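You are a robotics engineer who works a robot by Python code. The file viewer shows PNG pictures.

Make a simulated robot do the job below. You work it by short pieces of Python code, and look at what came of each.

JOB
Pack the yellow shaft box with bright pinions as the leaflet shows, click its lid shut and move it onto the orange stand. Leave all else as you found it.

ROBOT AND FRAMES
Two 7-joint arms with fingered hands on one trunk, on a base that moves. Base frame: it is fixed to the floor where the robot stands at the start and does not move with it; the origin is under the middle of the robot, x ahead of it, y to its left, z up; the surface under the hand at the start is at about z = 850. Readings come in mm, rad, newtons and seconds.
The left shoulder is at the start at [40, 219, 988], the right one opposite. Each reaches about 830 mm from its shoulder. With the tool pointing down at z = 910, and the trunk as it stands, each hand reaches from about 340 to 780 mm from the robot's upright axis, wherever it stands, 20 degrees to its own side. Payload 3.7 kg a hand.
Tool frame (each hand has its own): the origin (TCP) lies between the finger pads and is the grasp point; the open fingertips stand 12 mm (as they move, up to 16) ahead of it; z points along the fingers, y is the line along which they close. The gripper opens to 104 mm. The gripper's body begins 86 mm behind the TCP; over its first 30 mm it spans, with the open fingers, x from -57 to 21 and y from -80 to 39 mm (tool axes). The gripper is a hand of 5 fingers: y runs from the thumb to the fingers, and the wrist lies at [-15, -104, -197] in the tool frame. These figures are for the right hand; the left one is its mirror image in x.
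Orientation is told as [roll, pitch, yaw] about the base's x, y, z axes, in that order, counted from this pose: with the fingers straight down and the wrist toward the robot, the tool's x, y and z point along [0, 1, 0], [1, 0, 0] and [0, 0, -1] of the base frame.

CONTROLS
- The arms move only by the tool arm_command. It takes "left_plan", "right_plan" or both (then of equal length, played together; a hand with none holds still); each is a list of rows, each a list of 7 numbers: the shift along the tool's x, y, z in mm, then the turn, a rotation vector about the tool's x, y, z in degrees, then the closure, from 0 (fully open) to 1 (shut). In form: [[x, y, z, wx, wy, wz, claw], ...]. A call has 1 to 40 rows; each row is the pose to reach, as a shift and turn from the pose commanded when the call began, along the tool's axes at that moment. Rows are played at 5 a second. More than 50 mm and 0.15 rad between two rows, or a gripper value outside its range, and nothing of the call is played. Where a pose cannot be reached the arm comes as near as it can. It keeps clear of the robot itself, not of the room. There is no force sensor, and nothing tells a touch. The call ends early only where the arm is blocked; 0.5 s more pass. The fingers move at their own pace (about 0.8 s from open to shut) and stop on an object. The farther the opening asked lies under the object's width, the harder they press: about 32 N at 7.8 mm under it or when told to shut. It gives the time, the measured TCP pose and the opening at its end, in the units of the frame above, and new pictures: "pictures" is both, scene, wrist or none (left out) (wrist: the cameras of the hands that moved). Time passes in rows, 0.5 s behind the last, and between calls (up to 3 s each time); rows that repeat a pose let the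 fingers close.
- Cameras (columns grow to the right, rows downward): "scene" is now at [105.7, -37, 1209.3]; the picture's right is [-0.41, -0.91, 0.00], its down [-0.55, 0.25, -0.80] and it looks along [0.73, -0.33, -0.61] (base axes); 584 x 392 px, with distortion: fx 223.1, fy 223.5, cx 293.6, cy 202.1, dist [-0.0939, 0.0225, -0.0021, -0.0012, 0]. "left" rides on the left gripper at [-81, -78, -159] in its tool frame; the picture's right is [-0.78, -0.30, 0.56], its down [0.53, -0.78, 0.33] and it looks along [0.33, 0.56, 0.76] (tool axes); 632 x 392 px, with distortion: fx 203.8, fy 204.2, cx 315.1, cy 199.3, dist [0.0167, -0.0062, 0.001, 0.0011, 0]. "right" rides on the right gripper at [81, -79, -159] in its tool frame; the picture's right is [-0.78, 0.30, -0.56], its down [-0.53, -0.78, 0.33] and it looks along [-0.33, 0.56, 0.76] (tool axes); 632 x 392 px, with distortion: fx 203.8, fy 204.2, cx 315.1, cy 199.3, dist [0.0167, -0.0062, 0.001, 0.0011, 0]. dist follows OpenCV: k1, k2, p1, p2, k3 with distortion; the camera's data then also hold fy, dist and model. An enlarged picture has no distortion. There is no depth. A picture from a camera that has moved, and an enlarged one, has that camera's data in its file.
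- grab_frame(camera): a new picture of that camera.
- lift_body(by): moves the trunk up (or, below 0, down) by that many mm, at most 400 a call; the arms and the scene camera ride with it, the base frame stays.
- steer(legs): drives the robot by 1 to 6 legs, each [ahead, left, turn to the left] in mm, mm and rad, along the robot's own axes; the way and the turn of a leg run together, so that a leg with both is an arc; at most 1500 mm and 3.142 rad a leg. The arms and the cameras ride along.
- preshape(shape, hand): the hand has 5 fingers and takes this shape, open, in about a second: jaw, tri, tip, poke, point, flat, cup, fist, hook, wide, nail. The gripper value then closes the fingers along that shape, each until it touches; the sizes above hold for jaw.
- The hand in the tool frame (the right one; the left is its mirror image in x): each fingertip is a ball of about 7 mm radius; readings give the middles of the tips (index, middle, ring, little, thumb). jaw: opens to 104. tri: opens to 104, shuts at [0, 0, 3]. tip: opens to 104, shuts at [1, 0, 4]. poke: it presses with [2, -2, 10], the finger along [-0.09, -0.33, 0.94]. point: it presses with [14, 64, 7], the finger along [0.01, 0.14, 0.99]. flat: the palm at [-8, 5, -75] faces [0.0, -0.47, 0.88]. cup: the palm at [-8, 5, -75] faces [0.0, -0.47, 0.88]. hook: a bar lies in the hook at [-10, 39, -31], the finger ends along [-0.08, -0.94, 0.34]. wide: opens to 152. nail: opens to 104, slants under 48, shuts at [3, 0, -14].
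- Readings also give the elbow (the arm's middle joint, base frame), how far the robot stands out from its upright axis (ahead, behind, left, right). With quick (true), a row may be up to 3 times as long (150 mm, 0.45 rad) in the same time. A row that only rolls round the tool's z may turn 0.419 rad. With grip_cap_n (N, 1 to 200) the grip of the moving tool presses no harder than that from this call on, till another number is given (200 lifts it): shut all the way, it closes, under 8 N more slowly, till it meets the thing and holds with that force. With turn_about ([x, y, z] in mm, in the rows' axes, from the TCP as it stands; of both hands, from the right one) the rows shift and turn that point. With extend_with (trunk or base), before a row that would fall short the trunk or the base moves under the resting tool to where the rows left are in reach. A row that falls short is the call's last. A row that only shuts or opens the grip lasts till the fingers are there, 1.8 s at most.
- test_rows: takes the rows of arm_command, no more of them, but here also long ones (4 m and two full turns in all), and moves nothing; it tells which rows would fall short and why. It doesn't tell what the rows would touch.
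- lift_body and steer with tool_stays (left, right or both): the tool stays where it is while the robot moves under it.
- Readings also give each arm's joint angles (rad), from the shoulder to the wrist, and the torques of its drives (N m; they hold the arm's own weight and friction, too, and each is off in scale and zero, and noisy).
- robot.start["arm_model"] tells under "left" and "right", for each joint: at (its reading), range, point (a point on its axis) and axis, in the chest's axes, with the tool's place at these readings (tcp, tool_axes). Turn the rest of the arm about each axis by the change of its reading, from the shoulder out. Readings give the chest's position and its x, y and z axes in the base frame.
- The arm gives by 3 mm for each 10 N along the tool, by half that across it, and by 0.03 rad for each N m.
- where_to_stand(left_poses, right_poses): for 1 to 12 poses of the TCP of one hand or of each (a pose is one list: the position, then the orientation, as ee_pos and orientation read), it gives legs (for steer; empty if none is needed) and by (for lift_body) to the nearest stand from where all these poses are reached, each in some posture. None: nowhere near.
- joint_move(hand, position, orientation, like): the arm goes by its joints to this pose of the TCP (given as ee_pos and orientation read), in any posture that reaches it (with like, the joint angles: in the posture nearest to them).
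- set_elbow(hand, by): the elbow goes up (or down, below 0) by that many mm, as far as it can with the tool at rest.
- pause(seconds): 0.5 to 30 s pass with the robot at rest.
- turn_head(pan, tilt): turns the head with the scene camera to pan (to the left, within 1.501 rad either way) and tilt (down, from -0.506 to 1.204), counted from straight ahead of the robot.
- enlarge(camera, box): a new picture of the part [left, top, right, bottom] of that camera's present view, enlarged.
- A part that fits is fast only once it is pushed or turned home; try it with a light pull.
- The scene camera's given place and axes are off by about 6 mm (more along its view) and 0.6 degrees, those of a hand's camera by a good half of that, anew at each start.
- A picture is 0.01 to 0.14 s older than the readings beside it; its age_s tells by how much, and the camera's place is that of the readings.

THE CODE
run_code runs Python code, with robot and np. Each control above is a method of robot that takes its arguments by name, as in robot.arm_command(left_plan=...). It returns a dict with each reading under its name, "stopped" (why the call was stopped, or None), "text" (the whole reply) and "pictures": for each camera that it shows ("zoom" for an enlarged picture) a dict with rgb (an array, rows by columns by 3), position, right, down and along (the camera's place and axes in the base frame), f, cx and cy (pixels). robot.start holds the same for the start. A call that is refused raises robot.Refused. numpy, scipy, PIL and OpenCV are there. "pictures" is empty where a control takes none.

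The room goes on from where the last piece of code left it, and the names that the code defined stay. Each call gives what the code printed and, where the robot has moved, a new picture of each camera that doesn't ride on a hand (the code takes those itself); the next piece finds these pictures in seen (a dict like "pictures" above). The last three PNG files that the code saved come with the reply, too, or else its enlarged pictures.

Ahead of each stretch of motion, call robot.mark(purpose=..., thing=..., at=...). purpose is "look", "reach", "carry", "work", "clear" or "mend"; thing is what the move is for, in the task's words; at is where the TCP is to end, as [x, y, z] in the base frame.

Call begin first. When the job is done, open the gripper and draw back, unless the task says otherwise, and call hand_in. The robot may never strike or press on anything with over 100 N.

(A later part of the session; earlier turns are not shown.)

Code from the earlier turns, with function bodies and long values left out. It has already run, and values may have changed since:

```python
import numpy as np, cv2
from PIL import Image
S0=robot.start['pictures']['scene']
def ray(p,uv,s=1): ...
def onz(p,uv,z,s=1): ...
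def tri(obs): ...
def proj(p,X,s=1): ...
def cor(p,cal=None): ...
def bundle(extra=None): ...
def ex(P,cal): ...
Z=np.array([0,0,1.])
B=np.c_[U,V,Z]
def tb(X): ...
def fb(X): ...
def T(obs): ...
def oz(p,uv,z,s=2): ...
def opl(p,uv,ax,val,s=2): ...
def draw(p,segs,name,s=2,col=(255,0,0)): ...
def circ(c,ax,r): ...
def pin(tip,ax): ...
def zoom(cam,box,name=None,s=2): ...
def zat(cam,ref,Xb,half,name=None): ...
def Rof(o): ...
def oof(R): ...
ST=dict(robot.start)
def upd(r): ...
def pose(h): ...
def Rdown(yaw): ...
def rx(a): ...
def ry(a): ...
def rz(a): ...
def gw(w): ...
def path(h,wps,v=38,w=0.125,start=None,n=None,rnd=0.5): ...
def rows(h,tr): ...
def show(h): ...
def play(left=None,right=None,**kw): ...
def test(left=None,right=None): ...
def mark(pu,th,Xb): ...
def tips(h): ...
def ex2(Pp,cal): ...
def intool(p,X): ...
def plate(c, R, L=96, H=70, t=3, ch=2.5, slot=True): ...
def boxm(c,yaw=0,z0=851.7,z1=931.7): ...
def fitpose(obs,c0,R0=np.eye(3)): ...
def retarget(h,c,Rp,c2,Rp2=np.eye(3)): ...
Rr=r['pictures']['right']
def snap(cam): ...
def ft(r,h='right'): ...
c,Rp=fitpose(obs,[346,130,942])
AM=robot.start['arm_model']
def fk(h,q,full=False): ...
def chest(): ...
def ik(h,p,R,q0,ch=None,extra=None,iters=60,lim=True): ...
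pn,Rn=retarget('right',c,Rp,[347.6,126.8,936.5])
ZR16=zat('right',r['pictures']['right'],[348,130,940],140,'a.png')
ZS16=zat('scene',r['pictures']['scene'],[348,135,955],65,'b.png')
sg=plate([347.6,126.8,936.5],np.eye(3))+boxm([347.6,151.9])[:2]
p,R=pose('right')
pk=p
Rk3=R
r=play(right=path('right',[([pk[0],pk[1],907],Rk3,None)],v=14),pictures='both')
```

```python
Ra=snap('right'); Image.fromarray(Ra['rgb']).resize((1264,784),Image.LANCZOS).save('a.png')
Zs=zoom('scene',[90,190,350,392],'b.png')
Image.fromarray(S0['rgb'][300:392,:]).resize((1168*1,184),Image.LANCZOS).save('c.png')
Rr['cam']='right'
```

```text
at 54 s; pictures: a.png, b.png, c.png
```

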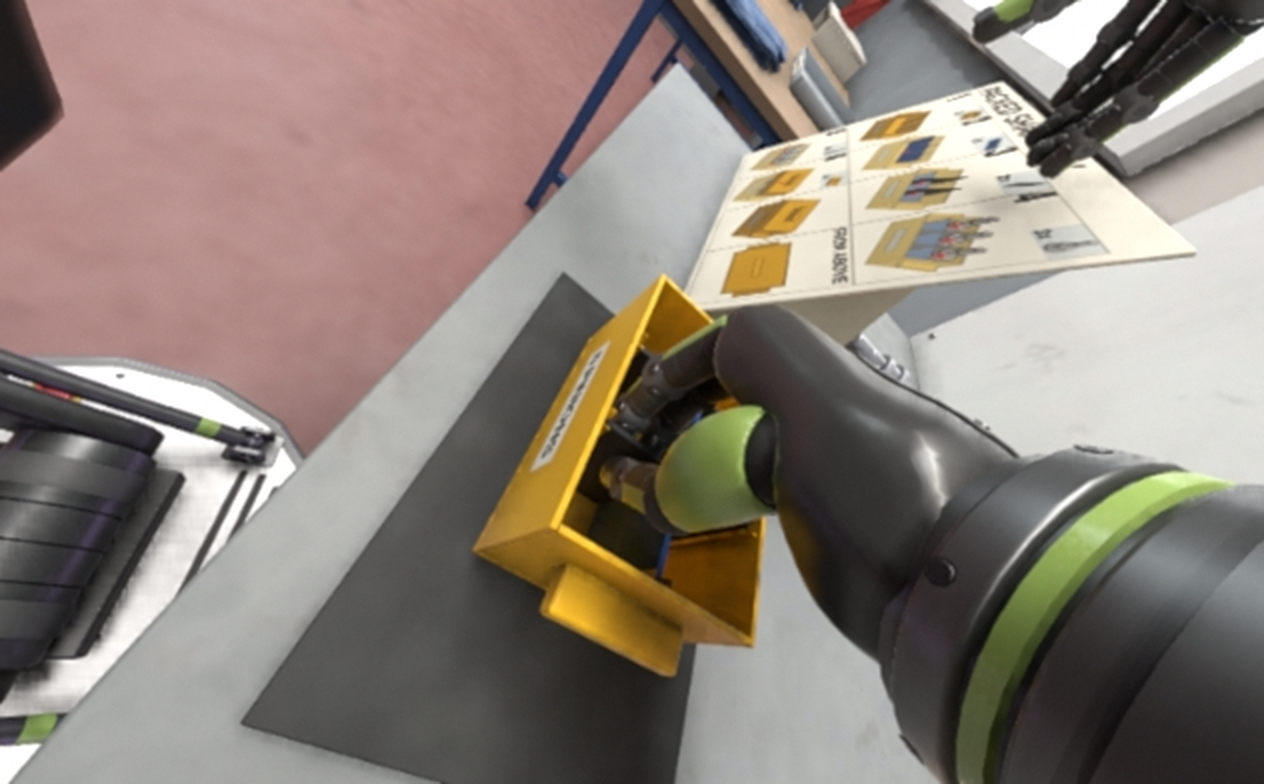

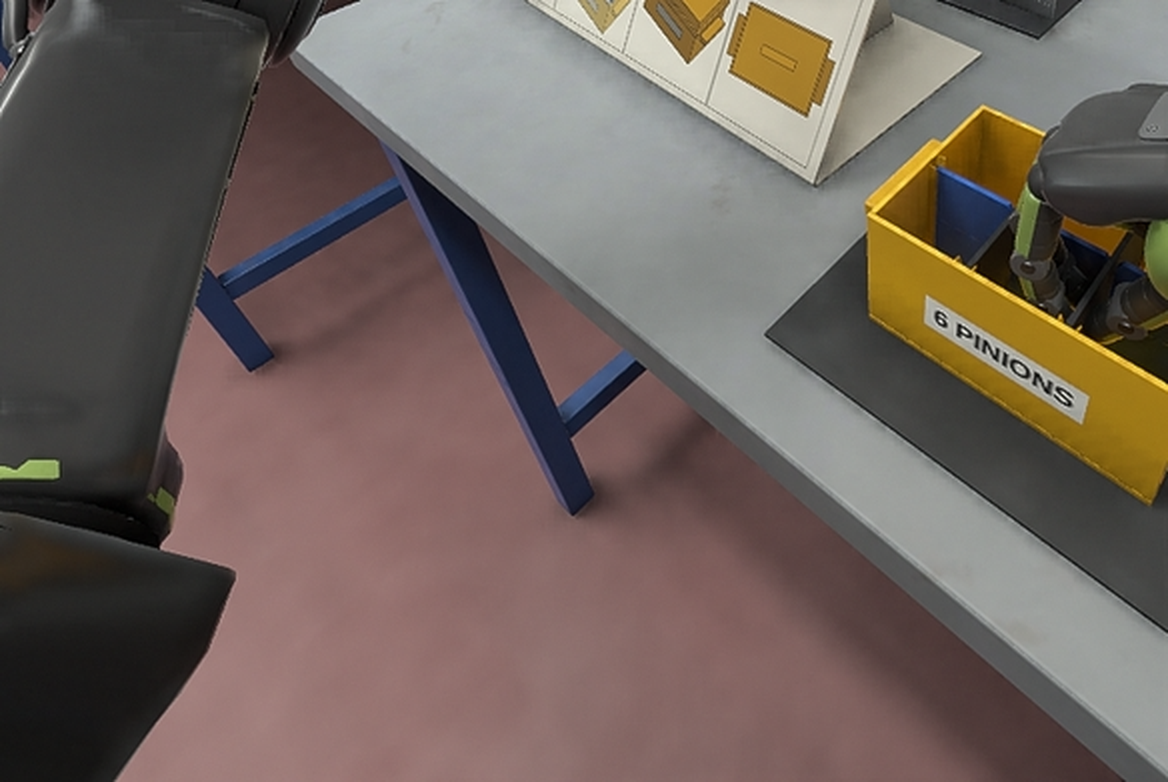

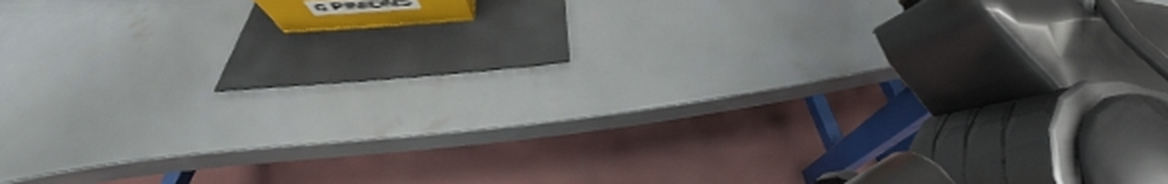

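```python
def Tb(obs):
    X,e=tri([(cor(p),uv,2) for p,uv in obs]); return X,e
print('base screw',Tb([(Ra,(121,376)),(Rr,(123,418))]),'fitting',Tb([(Ra,(247,447)),(Rr,(226,488))]),'corner',Tb([(Ra,(185,474)),(Rr,(158,516))]),'chest',Tb([(Ra,(62,112)),(Rr,(168,235))]))
for uv in [(130,358),(215,378),(275,412),(303,458)]: print('chassis',onz(cor(Ra),uv,230,2),onz(cor(Ra),uv,130,2))
print('leg',oz(Zs,(574,515),0),oz(Zs,(594,497),0),'other table leg',oz(Zs,(252,371),0))
print('edge',oz(Zs,(297,55),849),oz(Zs,(700,380),849),oz(Zs,(1160,745),849),oz(Ra,(678,63),849),oz(Ra,(20,775),849))
print('leaf top',opl(Ra,(1195,254),2,1115),opl(Ra,(1002,82),2,1115),'gusset top',opl(Ra,(912,290),1,400))
print('right side', oz(S0,(412,352),150,1), oz(S0,(440,370),150,1))
```

```text
base screw (array([ -5.9, 192.3, 335.2]), [0.4, 0.4]) fitting (array([164.7,  87.5, 534. ]), [0.6, 0.6]) corner (array([ 82.5, 103.2, 272.5]), [1.4, 1.4]) chest (array([109.3, 120.5, 847.8]), [0.2, 0.2])
chassis [-46.1 256.5 230. ] [-81.1 293.3 130. ]
chassis [ 45.2 259.7 230. ] [ 21.2 296.9 130. ]
chassis [130.7 229.6 230. ] [117.1 263.2 130. ]
chassis [190.6 166.3 230. ] [184.2 192.2 130. ]
leg [239.1 754.3   0. ] [272.3 752.6   0. ] other table leg [  33.1 1392.2    0. ]
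edge [206.2 751.9 849. ] [216.6 276.3 849. ] [223.3  40.7 849. ] [211.1 785.4 849. ] [219.  -21.9 849. ]
leaf top [ 517.1  334.6 1115. ] [ 537.1  790.7 1115. ] gusset top [495.6 400.  984.2]
right side [ 371.1 -527.5  150. ] [ 289.9 -610.2  150. ]
at 54 s; pictures: none, as the robot has not moved
```

```python
import time
def segd(a,b,pts):
    d=b-a;t=np.clip((pts-a)@d/(d@d+1e-9),0,1);return np.linalg.norm(pts-a-np.outer(t,d),axis=1).min()
LF=[]
for s_ in np.linspace(0,1,22):
    for v_ in np.linspace(316,750,30): LF.append([353+s_*152+(v_-316)*0.04+4,v_,850+s_*265])
for s_ in np.linspace(0,1,12):
    for v_ in np.linspace(398,670,16): LF.append([538-s_*70+(v_-400)*0.04,v_,850+s_*205])
LF=np.array(LF)
def handcaps(h,p,R):
    m=1 if h=='right' else -1
    C=[((-15,-104,-197),(-15,-45,-120),50),((-15,-45,-120),(-15,0,-85),44),((81,-79,-159),(81,-79,-159),32),((-15,-70,-155),(81,-85,-170),15),((5,-45,-70),(0,-20,0),16),((8,45,-70),(8,20,0),12),((-45,30,-70),(-40,20,-40),14)]
    return [(p+R@(np.array(a)*[m,1,1]),p+R@(np.array(b)*[m,1,1]),r) for a,b,r in C]
def armcaps(pts): return [(pts[1],pts[3],55),(pts[3],pts[3],68),(pts[3],pts[5],48),(pts[5],pts[5],58)]
def clr(caps):
    return min(min(segd(a,b,LF)-r,872-max(a[0],b[0])-r) for a,b,r in caps)
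def Rpick(a,phi): return rx(phi)@ry(-a)@Rdown(90)
PIN={'F1':(609,328),'F3':(609,460),'F4':(609,526),'B1':(734,327),'B2':(736,394),'B4':(735,526)}
for a,phi in[(0,0),(10,0),(20,0),(10,15),(20,15),(10,25),(20,25),(30,15)]:
    R=Rpick(a,phi);print(a,phi,R[:,2],{k:round(clr(handcaps('right',np.array([u+40,v,877]),R))) for k,(u,v) in PIN.items()},'wrist',R@[-15,-104,-197])
```

```text
0 0 [ 0.  0. -1.] {'F1': 81, 'F3': 56, 'F4': 54, 'B1': 33, 'B2': 31, 'B4': 32} wrist [  15. -104.  197.]
10 0 [ 0.2  0.  -1. ] {'F1': 69, 'F3': 29, 'F4': 25, 'B1': 52, 'B2': 50, 'B4': 51} wrist [ -19.4 -104.   196.6]
20 0 [ 0.3  0.  -0.9] {'F1': 62, 'F3': 3, 'F4': -2, 'B1': 60, 'B2': 58, 'B4': 59} wrist [ -53.3 -104.   190.2]
10 15 [ 0.2  0.3 -1. ] {'F1': 102, 'F3': 40, 'F4': 18, 'B1': 52, 'B2': 50, 'B4': 51} wrist [ -19.4 -151.3  163. ]
20 15 [ 0.3  0.2 -0.9] {'F1': 92, 'F3': 19, 'F4': -10, 'B1': 60, 'B2': 58, 'B4': 59} wrist [ -53.3 -149.7  156.8]
10 25 [ 0.2  0.4 -0.9] {'F1': 108, 'F3': 50, 'F4': 11, 'B1': 52, 'B2': 50, 'B4': 51} wrist [ -19.4 -177.3  134.2]
20 25 [ 0.3  0.4 -0.9] {'F1': 108, 'F3': 31, 'F4': -15, 'B1': 60, 'B2': 58, 'B4': 59} wrist [ -53.3 -174.7  128.5]
30 15 [ 0.5  0.2 -0.8] {'F1': 84, 'F3': 9, 'F4': -19, 'B1': 69, 'B2': 67, 'B4': 68} wrist [ -85.5 -146.6  145.1]
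at 54 s; pictures: none, as the robot has not moved
```

```python
def rodr(a,t):
    K=np.array([[0,-a[2],a[1]],[a[2],0,-a[0]],[-a[1],a[0],0]]);return np.eye(3)+np.sin(t)*K+(1-np.cos(t))*K@K
AMn={}
for h in('left','right'):
    m=AM[h];A=np.array(m['tool_axes']).T;u_,_,vt=np.linalg.svd(A)
    AMn[h]=([np.array(a)/np.linalg.norm(a) for a in m['axis']],np.array(m['point'],float),np.array(m['at']),np.array(m['tcp'],float),u_@vt)
def fk(h,q):
    ax,po,at,tc,A=AMn[h];R=np.eye(3);t=np.zeros(3);pts=np.zeros((7,3));axs=np.zeros((7,3))
    for i in range(7):
        pts[i]=R@po[i]+t;axs[i]=R@ax[i];Ri=rodr(ax[i],q[i]-at[i]);t=t+R@(po[i]-Ri@po[i]);R=R@Ri
    return R@tc+t,R@A,pts,axs
def stand(u0,v0,psi,dz): return np.array([u0,v0,987+dz],float),rz(psi)
RG={h:np.array(AM[h]['range']) for h in AM}
def wrapq(q):
    q=q.copy()
    for i in(2,4,6): q[i]=(q[i]+np.pi)%(2*np.pi)-np.pi
    return q
def marg(h,q): return float(np.min(np.minimum(q-RG[h][:,0],RG[h][:,1]-q)))
def flip(q): q=np.array(q,float);q[4]+=np.pi;q[5]*=-1;q[6]+=np.pi;return wrapq(q)
def fam(h,p,R,ch,q0,ezs):
    out=[];q=np.array(q0,float)
    for ez in ezs:
        q1,e,pts=ik(h,p,R,q,ch,extra=ch[0][2]+ez,iters=30)
        if e<2e-3: q=q1;out.append((ez,wrapq(q1),clr(armcaps(pts)),pts))
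    return out
t0=time.time()
qs=[1.8,0.4,-1.4,1.2,-1.4,1.0,-2.8]
for u0,v0,psi in[(20,250,20),(20,330,20),(20,250,35),(20,330,35),(20,400,35),(20,330,50),(20,400,50)]:
  for dz in(0,120,230):
    ch=stand(u0,v0,psi,dz);s=''
    for k,a,phi in[('F4',0,15),('F4',0,0),('B4',15,10),('F1',0,0)]:
        f=fam('right',[PIN[k][0]+40,PIN[k][1],877],Rpick(a,phi),ch,qs,[-120,-80,-40,0,40,80,120])
        s+=' | %s/%d '%(k,phi)+(','.join('%d:%d'%(e,c) for e,q,c,_ in f)+' q4=%.2f'%f[0][1][3] if f else '--')
    print(u0,v0,psi,dz,s)
print(time.time()-t0)
```

```text
20 250 20 0  | F4/15 -- | F4/0 -- | B4/10 -- | F1/0 -40:126,0:126,40:126,80:126,120:119 q4=0.91
20 250 20 120  | F4/15 -- | F4/0 -- | B4/10 -- | F1/0 -120:123,-80:126,-40:126,0:126,40:124,80:114 q4=0.96
20 250 20 230  | F4/15 -- | F4/0 -- | B4/10 -- | F1/0 -120:120,-80:122,-40:120,0:113 q4=0.81
20 330 20 0  | F4/15 -40:36,0:43,40:35,80:17 q4=0.71 | F4/0 40:-35 q4=0.24 | B4/10 -- | F1/0 -80:114,-40:126,0:126,40:126,80:123,120:115 q4=1.06
20 330 20 120  | F4/15 -120:-11,-80:26,-40:26,0:15,40:-12 q4=0.70 | F4/0 -40:-30,0:-36 q4=0.42 | B4/10 -- | F1/0 -120:121,-80:125,-40:125,0:123,40:119,80:112,120:90 q4=1.10
20 330 20 230  | F4/15 -80:-22 q4=0.28 | F4/0 -- | B4/10 -- | F1/0 -120:116,-80:118,-40:116,0:111,40:94 q4=0.97
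20 250 35 0  | F4/15 -80:56,-40:78,0:75,40:67,80:53,120:28 q4=0.92 | F4/0 0:25,40:23,80:6 q4=0.61 | B4/10 -- | F1/0 -80:127,-40:127,0:127,40:126,80:126,120:126 q4=1.29
20 250 35 120  | F4/15 -120:56,-80:62,-40:58,0:48,40:31,80:-15 q4=0.90 | F4/0 -80:10,-40:16,0:7,40:-8 q4=0.68 | B4/10 -- | F1/0 -120:126,-80:126,-40:126,0:126,40:126,80:126,120:121 q4=1.33
20 250 35 230  | F4/15 -120:32,-80:28,-40:16 q4=0.66 | F4/0 -80:-20,-40:-15 q4=0.42 | B4/10 -- | F1/0 -120:126,-80:126,-40:126,0:126,40:123 q4=1.21
20 330 35 0  | F4/15 -120:24,-80:80,-40:82,0:77,40:68,80:55,120:36 q4=1.18 | F4/0 -80:-9,-40:44,0:47,40:38,80:23,120:1 q4=1.01 | B4/10 0:1,40:6 q4=0.42 | F1/0 -120:105,-80:126,-40:126,0:126,40:126,80:126,120:125 q4=1.37
20 330 35 120  | F4/15 -120:63,-80:64,-40:59,0:50,40:38,80:21 q4=1.17 | F4/0 -120:25,-80:32,-40:28,0:20,40:11,80:5 q4=1.05 | B4/10 -40:4,0:-3 q4=0.43 | F1/0 -120:126,-80:126,-40:126,0:126,40:126,80:123,120:116 q4=1.41
20 330 35 230  | F4/15 -120:39,-80:35,-40:30,0:22 q4=0.99 | F4/0 -120:4,-80:5,-40:10,0:19 q4=0.91 | B4/10 -- | F1/0 -120:125,-80:126,-40:126,0:124,40:119,80:104 q4=1.30
20 400 35 0  | F4/15 -120:22,-80:56,-40:76,0:70,40:60,80:48,120:30 q4=1.32 | F4/0 -80:5,-40:35,0:46,40:35,80:21,120:1 q4=1.20 | B4/10 -40:-1,0:22,40:21,80:5,120:-36 q4=0.74 | F1/0 -120:67,-80:109,-40:126,0:126,40:125,80:121,120:115 q4=1.39
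20 400 35 120  | F4/15 -120:57,-80:56,-40:52,0:43,40:32,80:19,120:7 q4=1.31 | F4/0 -120:28,-80:30,-40:25,0:17,40:9,80:7,120:15 q4=1.24 | B4/10 -120:-40,-80:7,-40:18,0:12,40:-4 q4=0.74 | F1/0 -120:123,-80:123,-40:123,0:121,40:118,80:113,120:105 q4=1.42
20 400 35 230  | F4/15 -120:33,-80:29,-40:25,0:23,40:26 q4=1.15 | F4/0 -120:4,-80:4,-40:11,0:22,40:35 q4=1.12 | B4/10 -120:-28,-80:-18,-40:-4 q4=0.45 | F1/0 -120:115,-80:117,-40:117,0:115,40:110,80:97 q4=1.31
20 330 50 0  | F4/15 -120:55,-80:78,-40:92,0:88,40:80,80:68,120:52 q4=1.47 | F4/0 -120:-11,-80:36,-40:57,0:69,40:58,80:44,120:27 q4=1.34 | B4/10 -80:15,-40:46,0:60,40:65,80:58,120:30 q4=0.99 | F1/0 -120:101,-80:124,-40:126,0:126,40:126,80:126,120:126 q4=1.57
20 330 50 120  | F4/15 -120:78,-80:76,-40:71,0:64,40:54,80:44,120:32 q4=1.46 | F4/0 -120:55,-80:54,-40:48,0:41,40:35,80:31,120:32 q4=1.38 | B4/10 -120:40,-80:61,-40:66,0:58,40:45,80:29 q4=0.99 | F1/0 -120:126,-80:126,-40:126,0:126,40:126,80:125,120:120 q4=1.61
20 330 50 230  | F4/15 -120:55,-80:52,-40:50,0:47,40:45 q4=1.31 | F4/0 -120:28,-80:31,-40:35,0:42,40:51,80:52 q4=1.27 | B4/10 -120:32,-80:37,-40:40,0:42 q4=0.80 | F1/0 -120:126,-80:126,-40:126,0:126,40:123,80:117 q4=1.50
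20 400 50 0  | F4/15 -120:21,-80:43,-40:58,0:68,40:68,80:56,120:40 q4=1.56 | F4/0 -120:-25,-80:8,-40:27,0:42,40:48,80:34,120:16 q4=1.48 | B4/10 -80:-8,-40:15,0:29,40:37,80:39,120:21 q4=1.11 | F1/0 -120:56,-80:83,-40:99,0:110,40:118,80:120,120:114 q4=1.55
20 400 50 120  | F4/15 -120:66,-80:64,-40:59,0:51,40:42,80:33,120:27 q4=1.55 | F4/0 -120:42,-80:44,-40:38,0:30,40:25,80:24,120:29 q4=1.51 | B4/10 -120:20,-80:38,-40:47,0:45,40:35,80:29 q4=1.12 | F1/0 -120:122,-80:123,-40:122,0:120,40:117,80:113,120:107 q4=1.59
20 400 50 230  | F4/15 -120:42,-80:40,-40:38,0:39,40:43 q4=1.40 | F4/0 -120:18,-80:20,-40:26,0:36,40:50,80:58 q4=1.40 | B4/10 -120:23,-80:28,-40:35,0:46 q4=0.95 | F1/0 -120:114,-80:116,-40:116,0:115,40:113,80:107 q4=1.48
11.80191683769226
at 54 s; pictures: none, as the robot has not moved
```

```python
def P6(p,R): return [*map(float,fb(p)),*map(float,oof(B@R))]
for u0,v0,psi,dz in[(40,240,25,40),(40,270,30,40),(20,330,35,40),(40,150,20,40)]:
    ch=stand(u0,v0,psi,dz);print(u0,v0,psi,dz,'box in robot',ch[1].T@(np.array([347,152,0])-ch[0]))
    for k,a,phi in[('F4',0,25),('F4',0,15),('B4',35,20),('B4',25,20),('F3',10,20),('B2',25,15),('B1',25,10),('F1',20,0)]:
        f=fam('right',[PIN[k][0]+40,PIN[k][1],877],Rpick(a,phi),ch,qs,[-40,20,80])
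        print('   ',k,a,phi,' '.join('%d:c%d %s'%(e,c,np.round(q,1).tolist()) for e,q,c,_ in f))
```

```text
40 240 25 40 box in robot [  241.   -209.5 -1027. ]
    F4 0 25 -40:c88 [1.4, 0.3, -1.2, 0.8, -1.1, 0.9, 2.2] 20:c77 [1.6, 0.3, -1.9, 0.8, -0.4, 0.7, 2.0] 80:c43 [1.9, 0.1, -2.6, 0.8, 0.7, 0.7, 1.5]
    F4 0 15 -40:c57 [1.4, 0.1, -0.9, 0.7, -1.5, 1.1, 2.3] 20:c51 [1.6, 0.2, -1.7, 0.7, -0.7, 0.9, 2.2] 80:c16 [1.9, 0.0, -2.7, 0.7, 0.4, 0.8, 1.8]
    B4 35 20 -40:c68 [1.4, 0.1, -1.2, 0.6, -1.6, 0.5, 2.1] 20:c52 [1.7, 0.1, -2.1, 0.6, -0.4, 0.3, 1.7]
    B4 25 20 
    F3 10 20 -40:c92 [1.4, 0.5, -1.3, 1.2, -1.4, 0.8, 2.5] 20:c92 [1.6, 0.6, -1.7, 1.2, -1.0, 0.6, 2.4] 80:c84 [1.9, 0.5, -2.2, 1.2, -0.3, 0.4, 2.0]
    B2 25 15 -40:c107 [1.4, 0.5, -1.1, 0.9, -1.5, 0.8, 2.1] 20:c107 [1.7, 0.5, -1.8, 0.9, -0.8, 0.6, 1.9] 80:c107 [1.9, 0.4, -2.5, 0.9, 0.1, 0.5, 1.5]
    B1 25 10 -40:c109 [1.4, 0.6, -1.1, 1.0, -1.5, 0.9, 2.1] 20:c109 [1.7, 0.7, -1.7, 1.0, -1.0, 0.7, 2.0] 80:c109 [1.9, 0.6, -2.3, 1.0, -0.3, 0.6, 1.7]
    F1 20 0 -40:c77 [1.4, 0.8, -1.1, 1.6, -1.8, 1.1, 2.6] 20:c77 [1.7, 0.8, -1.6, 1.6, -1.6, 0.9, 2.7] 80:c77 [1.9, 0.8, -2.0, 1.6, -1.3, 0.7, 2.6]
40 270 30 40 box in robot [  206.9  -255.7 -1027. ]
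    F4 0 25 -40:c99 [1.4, 0.6, -1.3, 1.1, -1.1, 0.8, 2.3] 20:c89 [1.7, 0.6, -1.8, 1.1, -0.5, 0.6, 2.1] 80:c66 [1.9, 0.4, -2.3, 1.1, 0.2, 0.6, 1.6]
    F4 0 15 -40:c78 [1.4, 0.4, -1.2, 1.0, -1.4, 1.0, 2.5] 20:c68 [1.6, 0.5, -1.7, 1.0, -0.9, 0.8, 2.4] 80:c46 [1.9, 0.4, -2.2, 1.0, -0.2, 0.7, 2.0]
    B4 35 20 -40:c91 [1.4, 0.5, -1.3, 0.9, -1.7, 0.5, 2.4] 20:c78 [1.7, 0.5, -1.9, 0.9, -1.1, 0.3, 2.3] 80:c43 [1.9, 0.3, -2.5, 0.9, 0.7, 0.2, 0.9]
    B4 25 20 -40:c86 [1.4, 0.4, -1.1, 0.7, -1.5, 0.7, 2.1] 20:c73 [1.7, 0.4, -1.9, 0.7, -0.6, 0.5, 1.9] 80:c13 [1.9, 0.1, -3.0, 0.7, 1.1, 0.6, 1.1]
    F3 10 20 -40:c92 [1.4, 0.8, -1.3, 1.4, -1.4, 0.7, 2.6] 20:c92 [1.7, 0.8, -1.7, 1.4, -1.1, 0.5, 2.4] 80:c87 [1.9, 0.7, -2.2, 1.4, -0.5, 0.4, 2.1]
    B2 25 15 -40:c107 [1.4, 0.7, -1.2, 1.1, -1.4, 0.8, 2.2] 20:c107 [1.7, 0.8, -1.8, 1.1, -1.0, 0.6, 2.0] 80:c107 [1.9, 0.7, -2.3, 1.1, -0.2, 0.5, 1.6]
    B1 25 10 -40:c109 [1.3, 0.9, -1.1, 1.2, -1.5, 0.9, 2.1] 20:c109 [1.7, 0.9, -1.7, 1.2, -1.1, 0.7, 2.0] 80:c109 [2.0, 0.8, -2.3, 1.2, -0.5, 0.5, 1.8]
    F1 20 0 -40:c77 [1.3, 1.0, -1.1, 1.7, -1.7, 1.1, 2.6] 20:c77 [1.7, 1.0, -1.6, 1.7, -1.5, 0.9, 2.7] 80:c77 [2.1, 1.0, -2.1, 1.7, -1.3, 0.7, 2.6]
20 330 35 40 box in robot [  165.8  -333.4 -1027. ]
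    F4 0 25 -40:c94 [1.4, 0.8, -1.3, 1.3, -1.0, 0.8, 2.3] 20:c83 [1.7, 0.9, -1.8, 1.3, -0.5, 0.7, 2.0] 80:c63 [2.0, 0.7, -2.3, 1.3, 0.1, 0.6, 1.6]
    F4 0 15 -40:c75 [1.4, 0.8, -1.2, 1.2, -1.3, 1.0, 2.5] 20:c65 [1.7, 0.8, -1.7, 1.2, -0.9, 0.8, 2.3] 80:c45 [1.9, 0.7, -2.2, 1.2, -0.3, 0.7, 2.0]
    B4 35 20 -40:c88 [1.4, 0.8, -1.3, 1.1, -1.6, 0.5, 2.3] 20:c75 [1.7, 0.8, -1.9, 1.1, -1.1, 0.3, 2.2] 80:c47 [1.9, 0.6, -2.4, 1.1, 0.4, 0.2, 1.0]
    B4 25 20 -40:c87 [1.4, 0.7, -1.2, 0.9, -1.3, 0.7, 2.1] 20:c74 [1.7, 0.7, -1.8, 0.9, -0.7, 0.5, 1.9] 80:c40 [1.9, 0.6, -2.5, 0.9, 0.3, 0.4, 1.3]
    F3 10 20 -40:c92 [1.3, 1.0, -1.2, 1.5, -1.3, 0.8, 2.4] 20:c90 [1.7, 1.1, -1.8, 1.5, -1.0, 0.6, 2.3] 80:c81 [2.1, 1.0, -2.3, 1.5, -0.4, 0.4, 1.9]
    B2 25 15 -40:c107 [1.3, 1.0, -1.1, 1.1, -1.3, 0.8, 2.0] 20:c107 [1.7, 1.0, -1.8, 1.1, -0.8, 0.6, 1.9] 80:c107 [2.0, 0.9, -2.4, 1.1, -0.2, 0.5, 1.5]
    B1 25 10 -40:c109 [1.2, 1.1, -1.0, 1.2, -1.3, 1.0, 2.0] 20:c109 [1.7, 1.1, -1.8, 1.2, -0.9, 0.8, 1.9] 80:c109 [2.1, 1.0, -2.5, 1.2, -0.4, 0.6, 1.6]
    F1 20 0 -40:c77 [1.1, 1.3, -0.9, 1.7, -1.6, 1.1, 2.5] 20:c77 [1.8, 1.3, -1.7, 1.7, -1.4, 0.9, 2.5] 80:c77 [2.4, 1.2, -2.5, 1.7, -1.2, 0.7, 2.4]
40 150 20 40 box in robot [  289.2  -103.1 -1027. ]
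    F4 0 25 
    F4 0 15 
    B4 35 20 
    B4 25 20 
    F3 10 20 -40:c89 [1.4, 0.0, -1.1, 0.7, -1.5, 0.8, 2.3] 20:c85 [1.6, 0.1, -1.8, 0.7, -0.7, 0.6, 2.2] 80:c65 [1.9, -0.1, -2.7, 0.7, 0.6, 0.6, 1.6]
    B2 25 15 
    B1 25 10 -40:c109 [1.4, 0.1, -0.5, 0.5, -2.1, 1.1, 1.9] 20:c109 [1.6, 0.2, -1.8, 0.5, -0.8, 0.8, 1.9]
    F1 20 0 -40:c77 [1.4, 0.4, -1.1, 1.2, -1.9, 1.1, 2.6] 20:c77 [1.6, 0.4, -1.5, 1.2, -1.6, 0.9, 2.7] 80:c77 [1.9, 0.4, -1.9, 1.2, -1.2, 0.7, 2.6]
at 54 s; pictures: none, as the robot has not moved
```

```python
BC=np.array([347.6,151.9])
CELL={(i,j):BC+[i*25.2,j*50.5] for i in(1,-1) for j in(1,0,-1)}
BODY=np.array([[x,y,z] for x in(60,118) for y in np.linspace(-120,120,9) for z in np.linspace(-140,70,8)]+[[x,y,z] for x in(60,125) for y in np.linspace(-85,85,7) for z in np.linspace(150,310,6)])
def bclr(caps,ch):
    Pb=ch[0]+BODY@ch[1].T
    return min(segd(a,b,Pb)-r for a,b,r in caps)
ql0=np.array(ST['left_joint angles'])
def virt(p,R,ch):
    cp,cR=chest();D=cR@ch[1].T
    return P6(cp+D@(np.array(p,float)-ch[0]),D@R)
for u0,v0,psi,dz in[(45,245,25,100),(40,200,20,100),(45,270,30,100)]:
    ch=stand(u0,v0,psi,dz);print(u0,v0,psi,dz)
    for yaw in(-45,-70,-90,-110):
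        s=''
        for nm,p in[('FR',[*CELL[(-1,-1)],1040]),('FRlow',[*CELL[(-1,-1)],945]),('BL',[*CELL[(1,1)],1040])]:
            R=Rdown(yaw);f=fam('left',p,R,ch,ql0,[80,130])
            hc=handcaps('left',np.array(p),R)
            s+=' |%s h%d '%(nm,bclr(hc,ch))+' '.join('%s b%d l%d'%(np.round(q,1).tolist(),bclr(armcaps(pts)[1:],ch),c) for e,q,c,pts in f[-1:])
        w=robot.where_to_stand(left_poses=[virt([*CELL[k],z],Rdown(yaw),ch) for k in[(-1,-1),(1,-1),(-1,1),(1,1)] for z in(945,1040)])
        print('  ',yaw,s,'\n        ',w['text'][:200].replace('\n',' '))
```

```text
45 245 25 100
   -45  |FR h24 [2.0, -0.3, -1.3, 1.8, 1.5, -1.2, 1.0] b15 l184 |FRlow h8 [2.0, -0.3, -1.6, 1.9, 1.3, -1.0, 1.2] b0 l184 |BL h40 [2.0, 0.0, -1.4, 1.9, 1.6, -1.1, 0.7] b74 l177 
         legs: [] by: 200.0
   -70  |FR h27 [2.0, -0.2, -1.4, 1.7, 1.8, -1.0, 0.4] b49 l186 |FRlow h10 [2.0, -0.2, -1.7, 1.8, 1.6, -0.7, 0.5] b42 l164 |BL h57 [2.0, 0.1, -1.5, 1.7, 2.0, -1.0, 0.1] b120 l141 
         legs: [] by: 200.0
   -90  |FR h25 [2.0, -0.2, -1.4, 1.6, 2.1, -1.0, -0.2] b85 l175 |FRlow h7 [2.0, -0.3, -1.7, 1.7, 2.1, -0.7, -0.2] b79 l138 |BL h89 [2.0, 0.0, -1.5, 1.6, 2.3, -1.0, -0.5] b153 l114 
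         legs: [[75.0, -75.0, 0.0]] by: 100.0
   -110  |FR h51 [2.0, -0.3, -1.5, 1.4, 2.4, -1.1, -0.7] b111 l157 |FRlow h41 [2.0, -0.3, -1.8, 1.5, 2.6, -0.8, -0.9] b110 l121 |BL h125 [2.0, -0.1, -1.6, 1.4, 2.5, -1.2, -0.9] b153 l93 
         legs: [[75.0, -75.0, 0.0]] by: 200.0
40 200 20 100
   -45  |FR h21 [2.0, -0.1, -1.3, 1.9, 1.5, -1.2, 1.0] b18 l178 |FRlow h1 [2.0, -0.1, -1.6, 2.0, 1.3, -1.0, 1.2] b26 l176 |BL h58 [2.0, 0.3, -1.4, 2.0, 1.6, -1.1, 0.7] b100 l177 
         legs: [] by: 200.0
   -70  |FR h20 [2.0, -0.0, -1.4, 1.9, 1.8, -1.0, 0.4] b63 l182 |FRlow h2 [2.0, -0.0, -1.7, 2.0, 1.6, -0.7, 0.5] b71 l163 |BL h82 [2.0, 0.3, -1.5, 1.9, 2.0, -1.0, 0.0] b145 l141 
         legs: [[75.0, 0.0, 0.0]] by: 100.0
   -90  |FR h37 [2.0, -0.0, -1.4, 1.7, 2.1, -1.0, -0.2] b98 l174 |FRlow h32 [2.0, -0.0, -1.7, 1.8, 2.1, -0.6, -0.2] b106 l138 |BL h112 [2.0, 0.2, -1.6, 1.7, 2.3, -1.0, -0.5] b174 l114 
         legs: [[75.0, -75.0, 0.0]] by: 100.0
   -110  |FR h71 [2.0, -0.1, -1.5, 1.6, 2.4, -1.1, -0.7] b130 l155 |FRlow h71 [2.0, -0.1, -1.8, 1.7, 2.5, -0.8, -0.8] b134 l120 |BL h149 [2.0, 0.1, -1.6, 1.6, 2.5, -1.2, -0.9] b182 l93 
         legs: [[75.0, -150.0, 0.0]] by: 100.0
45 270 30 100
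   -45  |FR h47 [2.0, -0.4, -1.3, 1.7, 1.5, -1.2, 0.9] b15 l198 |FRlow h17 [2.1, -0.4, -1.6, 1.8, 1.4, -0.9, 1.1] b4 l197 |BL h39 [2.0, -0.1, -1.4, 1.8, 1.6, -1.1, 0.7] b59 l177 
         legs: [[0.0, -150.0, 0.0]] by: 0.0
   -70  |FR h56 [2.0, -0.4, -1.3, 1.6, 1.8, -1.0, 0.3] b48 l199 |FRlow h46 [2.0, -0.4, -1.6, 1.7, 1.7, -0.7, 0.4] b38 l165 |BL h46 [2.0, -0.1, -1.5, 1.6, 2.0, -1.0, 0.0] b104 l141 
         legs: [[0.0, -150.0, 0.0]] by: 0.0
   -90  |FR h38 [2.0, -0.4, -1.4, 1.5, 2.1, -1.0, -0.3] b74 l179 |FRlow h24 [2.1, -0.4, -1.7, 1.6, 2.2, -0.7, -0.3] b71 l138 |BL h73 [2.0, -0.1, -1.5, 1.5, 2.3, -1.0, -0.5] b139 l114 
         legs: [[0.0, -150.0, 0.0], [0.0, 0.0, -0.262]] by: 0.0
   -110  |FR h49 [2.0, -0.5, -1.4, 1.3, 2.4, -1.1, -0.8] b89 l161 |FRlow h37 [2.1, -0.5, -1.7, 1.4, 2.7, -0.8, -1.0] b84 l121 |BL h109 [2.0, -0.2, -1.5, 1.3, 2.5, -1.2, -1.0] b125 l93 
         legs: [[75.0, -75.0, 0.0], [0.0, 0.0, -0.262]] by: 200.0
at 54 s; pictures: scene
```

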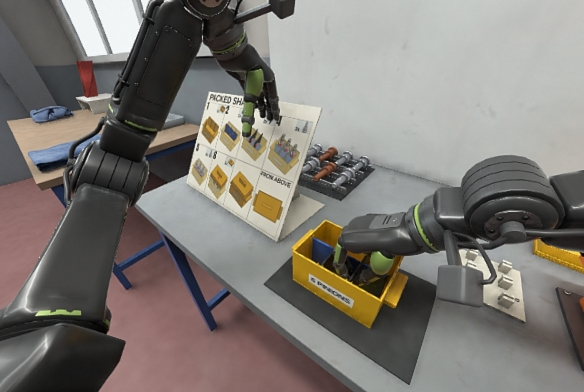

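```python
SB=(45,215,22);SA=(28,340,37);DZ=100
chB=stand(*SB,DZ);chA=stand(*SA,DZ)
qf=[1.6,0.6,-1.6,1.1,2.0,-0.8,-0.8]
PK={'F1':(8,0,'B'),'F3':(5,12,'B'),'B1':(15,25,'B'),'B1a':(15,10,'A'),'B2':(15,12,'A'),'F4':(3,15,'A'),'B4':(15,12,'A')}
for k,(a,phi,s_) in PK.items():
    ch=chB if s_=='B' else chA;p=np.array([PIN[k[:2]][0]+41,PIN[k[:2]][1],878]);R=Rpick(a,phi)
    f=fam('right',p,R,ch,qf,[-80,-30,20,70])
    print(k,'hand',round(clr(handcaps('right',p,R))),' '.join('%d:c%d %s'%(e,c,np.round(q,1).tolist()) for e,q,c,_ in f))
def Rho(al,a):  # right hand, pinion upright
    e=np.array([np.cos(np.radians(al)),np.sin(np.radians(al)),0]);a=np.radians(a)
    z=e*np.cos(a)-Z*np.sin(a);x=e*np.sin(a)+Z*np.cos(a);return np.c_[x,np.cross(z,x),z]
def capd(c1,c2):
    return min(segd(a,b,np.linspace(c,d,8))-r-s for a,b,r in c1 for c,d,s in c2)
for H in[(385,152),(430,152)]:
  for al in(100,120,140):
    p=np.array([*H,1021.]);R=Rho(al,10)
    f=fam('right',p,R,chB,[1.6,1.2,-1.6,2.0,1.5,-0.8,1.2],[-40,20])
    pl=np.array([*H,1056.]);fl=fam('left',pl,Rdown(-90),chB,ql0,[130])
    print(H,al,' '.join('%s el%s'%(np.round(q,1).tolist(),pts[3]) for e,q,c,pts in f),'body',round(bclr(handcaps('right',p,R),chB)),'cam-left',round(capd(handcaps('right',p,R)[:4],handcaps('left',pl,Rdown(-90))[:4])),np.round(fl[0][1],1).tolist(),round(fl[0][2]),round(clr(handcaps('left',pl,Rdown(-90)))))
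for yaw in(-90,-105):
  for k in CELL:
    for z in(945,1056):
        p=np.array([*CELL[k],z]);R=Rdown(yaw);f=fam('left',p,R,chB,ql0,[110])
        print(yaw,k,z,np.round(f[0][1],1).tolist(),'body',round(bclr(handcaps('left',p,R),chB)),'leaf',round(f[0][2]),round(clr(handcaps('left',p,R))))
```

```text
F1 hand 71 -80:c104 [1.2, 0.5, -1.0, 1.3, 1.4, -1.2, -0.6] -30:c104 [1.4, 0.6, -1.4, 1.3, 1.7, -1.0, -0.6] 20:c105 [1.7, 0.6, -1.8, 1.3, 2.0, -0.8, -0.7] 70:c105 [1.9, 0.5, -2.1, 1.3, 2.3, -0.7, -0.8]
F3 hand 51 -80:c81 [1.3, 0.2, -1.0, 0.9, 1.5, -1.0, -0.7] -30:c79 [1.5, 0.3, -1.5, 0.9, 1.9, -0.8, -0.8] 20:c71 [1.7, 0.2, -1.9, 0.9, 2.5, -0.7, -1.0] 70:c54 [1.8, 0.1, -2.5, 0.9, -3.0, -0.6, -1.4]
B1 hand 55 -80:c75 [1.3, 0.4, -0.9, 0.6, 1.9, -1.0, -1.4] -30:c75 [1.5, 0.5, -1.7, 0.6, 2.8, -0.8, -1.6] 20:c75 [1.7, 0.3, -2.6, 0.6, -2.5, -0.9, -2.0]
B1a hand 55 -80:c75 [1.0, 1.0, -0.7, 1.0, 1.8, -1.2, -1.2] -30:c75 [1.3, 1.1, -1.3, 1.0, 2.1, -1.0, -1.3] 20:c75 [1.7, 1.1, -2.0, 1.0, 2.6, -0.8, -1.5] 70:c75 [2.0, 1.0, -2.7, 1.0, 3.1, -0.8, -1.8]
B2 hand 53 -80:c73 [1.1, 0.9, -0.8, 1.0, 1.7, -1.1, -1.2] -30:c73 [1.4, 1.0, -1.4, 1.0, 2.1, -0.9, -1.3] 20:c73 [1.7, 1.0, -2.0, 1.0, 2.6, -0.8, -1.4] 70:c73 [2.0, 0.8, -2.6, 1.0, -3.0, -0.7, -1.8]
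F4 hand 40 -80:c70 [1.2, 0.8, -1.0, 1.3, 1.7, -0.9, -0.7] -30:c65 [1.4, 0.9, -1.5, 1.3, 2.0, -0.7, -0.7] 20:c54 [1.7, 0.9, -1.9, 1.3, 2.4, -0.6, -0.9] 70:c38 [1.9, 0.8, -2.4, 1.3, 2.9, -0.5, -1.3]
B4 hand 54 -80:c32 [1.2, 0.5, -0.7, 0.7, 1.5, -1.1, -1.1] -30:c46 [1.4, 0.6, -1.4, 0.7, 2.1, -0.8, -1.2] 20:c32 [1.7, 0.6, -2.1, 0.7, 2.8, -0.7, -1.4] 70:c-18 [1.9, 0.3, 3.1, 0.7, -2.1, -0.8, -1.9]
(385, 152) 100 [1.8, 2.1, -2.0, 2.7, 2.1, -0.2, 0.7] el[ 131.4 -287.8 1047. ] [1.4, 2.1, -1.7, 2.7, -2.7, -0.1, -0.8] el[ 148. -291. 1107.] body 147 cam-left 59 [2.0, -0.0, -1.5, 1.5, 2.2, -1.1, -0.4] 128 121
(385, 152) 120 [1.9, 1.9, -2.0, 2.4, 2.7, -0.6, 0.1] el[ 195.5 -287.7 1047. ] [1.3, 1.9, -1.6, 2.4, 3.1, -0.5, -0.3] el[ 207.5 -288.2 1107. ] body 153 cam-left 56 [2.0, -0.0, -1.5, 1.5, 2.2, -1.1, -0.4] 128 121
(385, 152) 140 [-0.7, 1.4, 0.6, 2.2, 2.8, -0.9, -0.0] el[ 270.1 -270.5 1047. ] [-2.4, 1.5, 2.2, 2.2, 3.1, -0.9, -0.3] el[ 279.8 -269.  1107. ] body 158 cam-left 54 [2.0, -0.0, -1.5, 1.5, 2.2, -1.1, -0.4] 128 121
(430, 152) 100 [1.9, 2.0, -2.0, 2.5, 2.1, -0.2, 0.7] el[ 177.9 -289.  1047. ] [1.3, 1.9, -1.6, 2.5, -2.6, -0.1, -0.8] el[ 191.6 -290.1 1107. ] body 191 cam-left 59 [2.0, -0.1, -1.5, 1.3, 2.3, -1.1, -0.6] 106 96
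(430, 152) 120 [2.1, 1.8, -2.2, 2.3, 2.7, -0.6, 0.1] el[ 233.7 -281.3 1047. ] [1.2, 1.8, -1.4, 2.3, -3.1, -0.5, -0.3] el[ 244.1 -280.7 1107. ] body 198 cam-left 56 [2.0, -0.1, -1.5, 1.3, 2.3, -1.1, -0.6] 106 96
(430, 152) 140 [0.1, 1.4, -0.1, 2.0, 2.8, -1.0, -0.0] el[ 301.5 -257.1 1047. ] [-0.5, 1.7, 0.2, 2.0, 3.1, -0.9, -0.3] el[ 310.  -255.1 1107. ] body 203 cam-left 54 [2.0, -0.1, -1.5, 1.3, 2.3, -1.1, -0.6] 106 96
-90 (1, 1) 945 [1.9, 0.1, -1.8, 1.8, 2.2, -0.8, -0.5] body 104 leaf 61 55
-90 (1, 1) 1056 [1.9, 0.1, -1.4, 1.7, 2.2, -1.1, -0.4] body 99 leaf 126 102
-90 (1, 0) 945 [1.9, -0.0, -1.7, 1.7, 2.2, -0.8, -0.4] body 86 leaf 75 82
-90 (1, 0) 1056 [1.9, -0.0, -1.4, 1.6, 2.1, -1.1, -0.3] body 80 leaf 135 129
-90 (1, -1) 945 [1.9, -0.2, -1.7, 1.6, 2.2, -0.7, -0.4] body 66 leaf 103 112
-90 (1, -1) 1056 [1.9, -0.2, -1.4, 1.5, 2.1, -1.1, -0.3] body 70 leaf 147 160
-90 (-1, 1) 945 [1.9, 0.2, -1.7, 2.0, 2.1, -0.7, -0.3] body 58 leaf 105 92
-90 (-1, 1) 1056 [1.9, 0.2, -1.4, 1.9, 2.1, -1.1, -0.2] body 54 leaf 163 142
-90 (-1, 0) 945 [1.9, 0.0, -1.7, 1.9, 2.0, -0.7, -0.2] body 38 leaf 115 119
-90 (-1, 0) 1056 [1.9, 0.0, -1.3, 1.8, 2.1, -1.1, -0.2] body 35 leaf 170 165
-90 (-1, -1) 945 [1.9, -0.1, -1.7, 1.8, 2.0, -0.7, -0.1] body 22 leaf 135 146
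-90 (-1, -1) 1056 [1.9, -0.1, -1.3, 1.7, 2.0, -1.1, -0.1] body 21 leaf 162 193
-105 (1, 1) 945 [1.9, 0.1, -1.8, 1.7, 2.4, -0.9, -0.9] body 132 leaf 39 45
-105 (1, 1) 1056 [1.9, 0.1, -1.4, 1.5, 2.3, -1.3, -0.7] body 127 leaf 110 95
-105 (1, 0) 945 [1.9, -0.1, -1.8, 1.6, 2.4, -0.9, -0.9] body 114 leaf 59 67
-105 (1, 0) 1056 [1.9, -0.1, -1.4, 1.4, 2.3, -1.2, -0.7] body 108 leaf 122 122
-105 (1, -1) 945 [1.9, -0.2, -1.8, 1.5, 2.5, -0.9, -0.8] body 94 leaf 90 102
-105 (1, -1) 1056 [1.9, -0.2, -1.4, 1.3, 2.3, -1.2, -0.7] body 93 leaf 134 153
-105 (-1, 1) 945 [1.9, 0.2, -1.7, 1.9, 2.3, -0.8, -0.8] body 86 leaf 82 84
-105 (-1, 1) 1056 [1.9, 0.1, -1.4, 1.7, 2.3, -1.2, -0.6] body 81 leaf 143 135
-105 (-1, 0) 945 [1.9, -0.0, -1.7, 1.8, 2.3, -0.8, -0.7] body 67 leaf 97 105
-105 (-1, 0) 1056 [1.9, -0.0, -1.4, 1.7, 2.2, -1.2, -0.5] body 62 leaf 153 156
-105 (-1, -1) 945 [1.9, -0.2, -1.7, 1.7, 2.3, -0.8, -0.6] body 48 leaf 120 133
-105 (-1, -1) 1056 [1.9, -0.2, -1.3, 1.5, 2.2, -1.2, -0.5] body 45 leaf 159 182
at 54 s; pictures: none, as the robot has not moved
```

```python
for SBc in[(30,190,16),(30,160,12),(20,150,5),(10,110,10)]:
    ch=stand(*SBc,DZ);print(SBc,'box',(ch[1].T@(np.r_[BC,0]-ch[0]))[:2])
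    for k,a,phi in[('F1',8,10),('F3',8,14)]:
        p=np.array([PIN[k][0]+41,PIN[k][1],878]);f=fam('right',p,Rpick(a,phi),ch,qf,[-30]);print('   ',k,[(np.round(q,1).tolist(),round(c)) for e,q,c,_ in f])
    for H,zz in[((400,170),1021),((440,170),1021)]:
      for al in(90,110,125):
        p=np.array([*H,zz]);R=Rho(al,10)
        f=fam('right',p,R,ch,[1.2,1.0,-1.2,2.0,1.5,-0.6,1.0],[-90,-40])
        pl=np.array([*H,zz+35.]);fl=fam('left',pl,Rdown(-70),ch,ql0,[110])
        print('   ',H,al,' '.join('%s'%(np.round(q,1).tolist()) for e,q,c,pts in f),f[0][3][3] if f else '','L',np.round(fl[0][1],1).tolist(),round(fl[0][2]),round(clr(handcaps('left',pl,Rdown(-70)))))
    s=''
    for k in[(1,1),(-1,-1)]:
        p=np.array([*CELL[k],945]);R=Rdown(-70);f=fam('left',p,R,ch,ql0,[90]);s+=' %s %s body %d leaf %d %d'%(k,np.round(f[0][1],1).tolist(),bclr(handcaps('left',p,R),ch),f[0][2],clr(handcaps('left',p,R)))
    print('   ',s)
```

```text
(30, 190, 16) box [ 294.8 -124.2]
    F1 [([1.5, 0.4, -1.5, 1.0, 1.9, -0.9, -0.9], 131)]
    F3 [([1.5, -0.1, -1.4, 0.4, 2.0, -0.9, -1.1], 58)]
    (400, 170) 90 [-0.2, 1.3, 0.1, 2.7, 0.3, -0.5, 2.4] [-0.3, 1.5, 0.1, 2.7, 0.0, -0.5, 2.8] [ 209.  -303.9  997. ] L [1.9, 0.2, -1.4, 1.7, 1.9, -1.1, 0.0] 137 110
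    (400, 170) 110 [-0.1, 1.3, 0.0, 2.4, 1.8, -0.3, 1.0] [-0.1, 1.5, -0.1, 2.4, 2.1, -0.2, 0.7] [ 221.  -300.3  997. ] L [1.9, 0.2, -1.4, 1.7, 1.9, -1.1, 0.0] 137 110
    (400, 170) 125 [0.3, 1.3, -0.3, 2.2, 2.4, -0.6, 0.4] [0.7, 1.4, -0.8, 2.2, 2.7, -0.5, 0.1] [ 257.  -286.1  997. ] L [1.9, 0.2, -1.4, 1.7, 1.9, -1.1, 0.0] 137 110
    (440, 170) 90 [-0.0, 1.3, -0.1, 2.6, 0.5, -0.5, 2.3] [0.2, 1.5, -0.4, 2.6, 0.1, -0.4, 2.7] [ 230.  -297.2  997. ] L [1.9, 0.2, -1.5, 1.5, 2.0, -1.1, -0.1] 113 86
    (440, 170) 110 [0.2, 1.3, -0.2, 2.3, 2.0, -0.4, 0.8] [0.5, 1.4, -0.6, 2.3, 2.4, -0.2, 0.5] [ 246.2 -290.8  997. ] L [1.9, 0.2, -1.5, 1.5, 2.0, -1.1, -0.1] 113 86
    (440, 170) 125 [0.5, 1.2, -0.5, 2.1, 2.4, -0.7, 0.4] [1.0, 1.3, -1.1, 2.1, 2.8, -0.6, 0.1] [ 280.9 -273.5  997. ] L [1.9, 0.2, -1.5, 1.5, 2.0, -1.1, -0.1] 113 86
     (1, 1) [1.9, 0.4, -1.7, 2.0, 1.7, -0.8, 0.1] body 97 leaf 92 65 (-1, -1) [1.9, 0.1, -1.6, 2.0, 1.5, -0.9, 0.6] body 20 leaf 143 166
(30, 160, 12) box [309. -74.]
    F1 [([1.5, 0.2, -1.5, 0.8, 2.0, -0.9, -1.0], 131)]
    F3 []
    (400, 170) 90 [0.7, 1.2, -0.9, 2.6, 0.2, -0.7, 2.6] [1.1, 1.3, -1.4, 2.6, -0.0, -0.6, 2.9] [ 258.  -314.6  997. ] L [1.9, 0.4, -1.4, 1.8, 1.9, -1.1, 0.0] 137 110
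    (400, 170) 110 [0.6, 1.2, -0.7, 2.4, 1.5, -0.3, 1.3] [1.1, 1.3, -1.2, 2.4, 1.4, -0.1, 1.5] [ 253.6 -316.9  997. ] L [1.9, 0.4, -1.4, 1.8, 1.9, -1.1, 0.0] 137 110
    (400, 170) 125 [0.8, 1.2, -0.8, 2.2, 2.3, -0.5, 0.5] [1.2, 1.2, -1.3, 2.2, 2.7, -0.4, 0.2] [ 280.3 -301.3  997. ] L [1.9, 0.4, -1.4, 1.8, 1.9, -1.1, 0.0] 137 110
    (440, 170) 90 [0.7, 1.2, -0.9, 2.5, 0.3, -0.6, 2.5] [1.2, 1.3, -1.4, 2.5, 0.1, -0.5, 2.8] [ 267.8 -309.1  997. ] L [1.9, 0.3, -1.5, 1.7, 2.0, -1.1, -0.1] 113 86
    (440, 170) 110 [0.7, 1.2, -0.8, 2.2, 1.7, -0.3, 1.1] [1.2, 1.3, -1.3, 2.2, 2.0, -0.2, 0.9] [ 272.1 -306.5  997. ] L [1.9, 0.3, -1.5, 1.7, 2.0, -1.1, -0.1] 113 86
    (440, 170) 125 [0.9, 1.1, -0.9, 2.0, 2.4, -0.6, 0.4] [1.3, 1.2, -1.4, 2.0, 2.7, -0.5, 0.1] [ 299.3 -287.7  997. ] L [1.9, 0.3, -1.5, 1.7, 2.0, -1.1, -0.1] 113 86
     (1, 1) [1.9, 0.5, -1.7, 2.1, 1.8, -0.8, 0.1] body 103 leaf 92 65 (-1, -1) [1.9, 0.2, -1.6, 2.1, 1.5, -0.9, 0.6] body 33 leaf 138 166
(20, 150, 5) box [326.5 -26.7]
    F1 []
    F3 []
    (400, 170) 90 [1.0, 1.0, -1.2, 2.5, 0.2, -0.6, 2.6] [1.3, 1.1, -1.5, 2.5, 0.0, -0.6, 2.9] [ 253.2 -313.9  997. ] L [2.0, 0.6, -1.5, 1.9, 1.9, -1.1, 0.1] 137 110
    (400, 170) 110 [1.0, 1.0, -1.1, 2.3, 1.5, -0.3, 1.3] [1.3, 1.1, -1.4, 2.3, 1.5, -0.1, 1.4] [ 250.7 -315.7  997. ] L [2.0, 0.6, -1.5, 1.9, 1.9, -1.1, 0.1] 137 110
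    (400, 170) 125 [1.0, 1.0, -1.1, 2.0, 2.3, -0.5, 0.5] [1.3, 1.0, -1.5, 2.0, 2.7, -0.4, 0.2] [ 274.2 -297.6  997. ] L [2.0, 0.6, -1.5, 1.9, 1.9, -1.1, 0.1] 137 110
    (440, 170) 90 [1.0, 1.0, -1.2, 2.4, 0.3, -0.6, 2.5] [1.3, 1.0, -1.5, 2.4, 0.1, -0.5, 2.8] [ 261.9 -307.6  997. ] L [2.0, 0.5, -1.5, 1.7, 2.0, -1.1, -0.1] 113 86
    (440, 170) 110 [1.0, 1.0, -1.1, 2.1, 1.8, -0.3, 1.0] [1.3, 1.0, -1.5, 2.1, 2.1, -0.2, 0.8] [ 266.9 -303.6  997. ] L [2.0, 0.5, -1.5, 1.7, 2.0, -1.1, -0.1] 113 86
    (440, 170) 125 [1.1, 0.9, -1.1, 1.9, 2.4, -0.6, 0.4] [1.4, 0.9, -1.5, 1.9, 2.7, -0.5, 0.1] [ 291.4 -281.9  997. ] L [2.0, 0.5, -1.5, 1.7, 2.0, -1.1, -0.1] 113 86
     (1, 1) [1.9, 0.7, -1.8, 2.2, 1.7, -0.8, 0.1] body 108 leaf 92 65 (-1, -1) [1.9, 0.4, -1.7, 2.2, 1.5, -0.9, 0.6] body 49 leaf 128 166
(10, 110, 10) box [339.7 -17.4]
    F1 []
    F3 []
    (400, 170) 90 [1.1, 1.0, -1.2, 2.5, 0.1, -0.8, 2.7] [1.4, 1.0, -1.6, 2.5, -0.0, -0.8, 2.9] [ 299. -317.  997.] L [2.0, 0.6, -1.5, 1.8, 2.0, -1.1, -0.1] 137 110
    (400, 170) 110 [1.0, 1.0, -1.1, 2.3, 1.1, -0.3, 1.7] [1.3, 1.1, -1.5, 2.3, 0.7, -0.2, 2.2] [ 286.2 -328.8  997. ] L [2.0, 0.6, -1.5, 1.8, 2.0, -1.1, -0.1] 137 110
    (400, 170) 125 [1.0, 1.0, -1.1, 2.1, 2.2, -0.5, 0.6] [1.3, 1.0, -1.5, 2.1, 2.6, -0.3, 0.3] [ 302.8 -313.3  997. ] L [2.0, 0.6, -1.5, 1.8, 2.0, -1.1, -0.1] 137 110
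    (440, 170) 90 [1.1, 1.0, -1.2, 2.4, 0.2, -0.7, 2.6] [1.3, 1.0, -1.5, 2.4, 0.0, -0.6, 2.9] [ 301. -315.  997.] L [2.0, 0.5, -1.6, 1.6, 2.1, -1.1, -0.2] 113 86
    (440, 170) 110 [1.0, 1.0, -1.1, 2.1, 1.4, -0.3, 1.4] [1.3, 1.0, -1.5, 2.1, 1.3, -0.1, 1.5] [ 297.4 -318.5  997. ] L [2.0, 0.5, -1.6, 1.6, 2.1, -1.1, -0.2] 113 86
    (440, 170) 125 [1.1, 0.9, -1.1, 1.9, 2.3, -0.5, 0.5] [1.4, 0.9, -1.5, 1.9, 2.7, -0.4, 0.2] [ 316.1 -298.8  997. ] L [2.0, 0.5, -1.6, 1.6, 2.1, -1.1, -0.2] 113 86
     (1, 1) [1.9, 0.7, -1.8, 2.1, 1.9, -0.8, -0.1] body 130 leaf 92 65 (-1, -1) [1.9, 0.4, -1.7, 2.2, 1.6, -0.8, 0.4] body 62 leaf 161 166
at 54 s; pictures: none, as the robot has not moved
```

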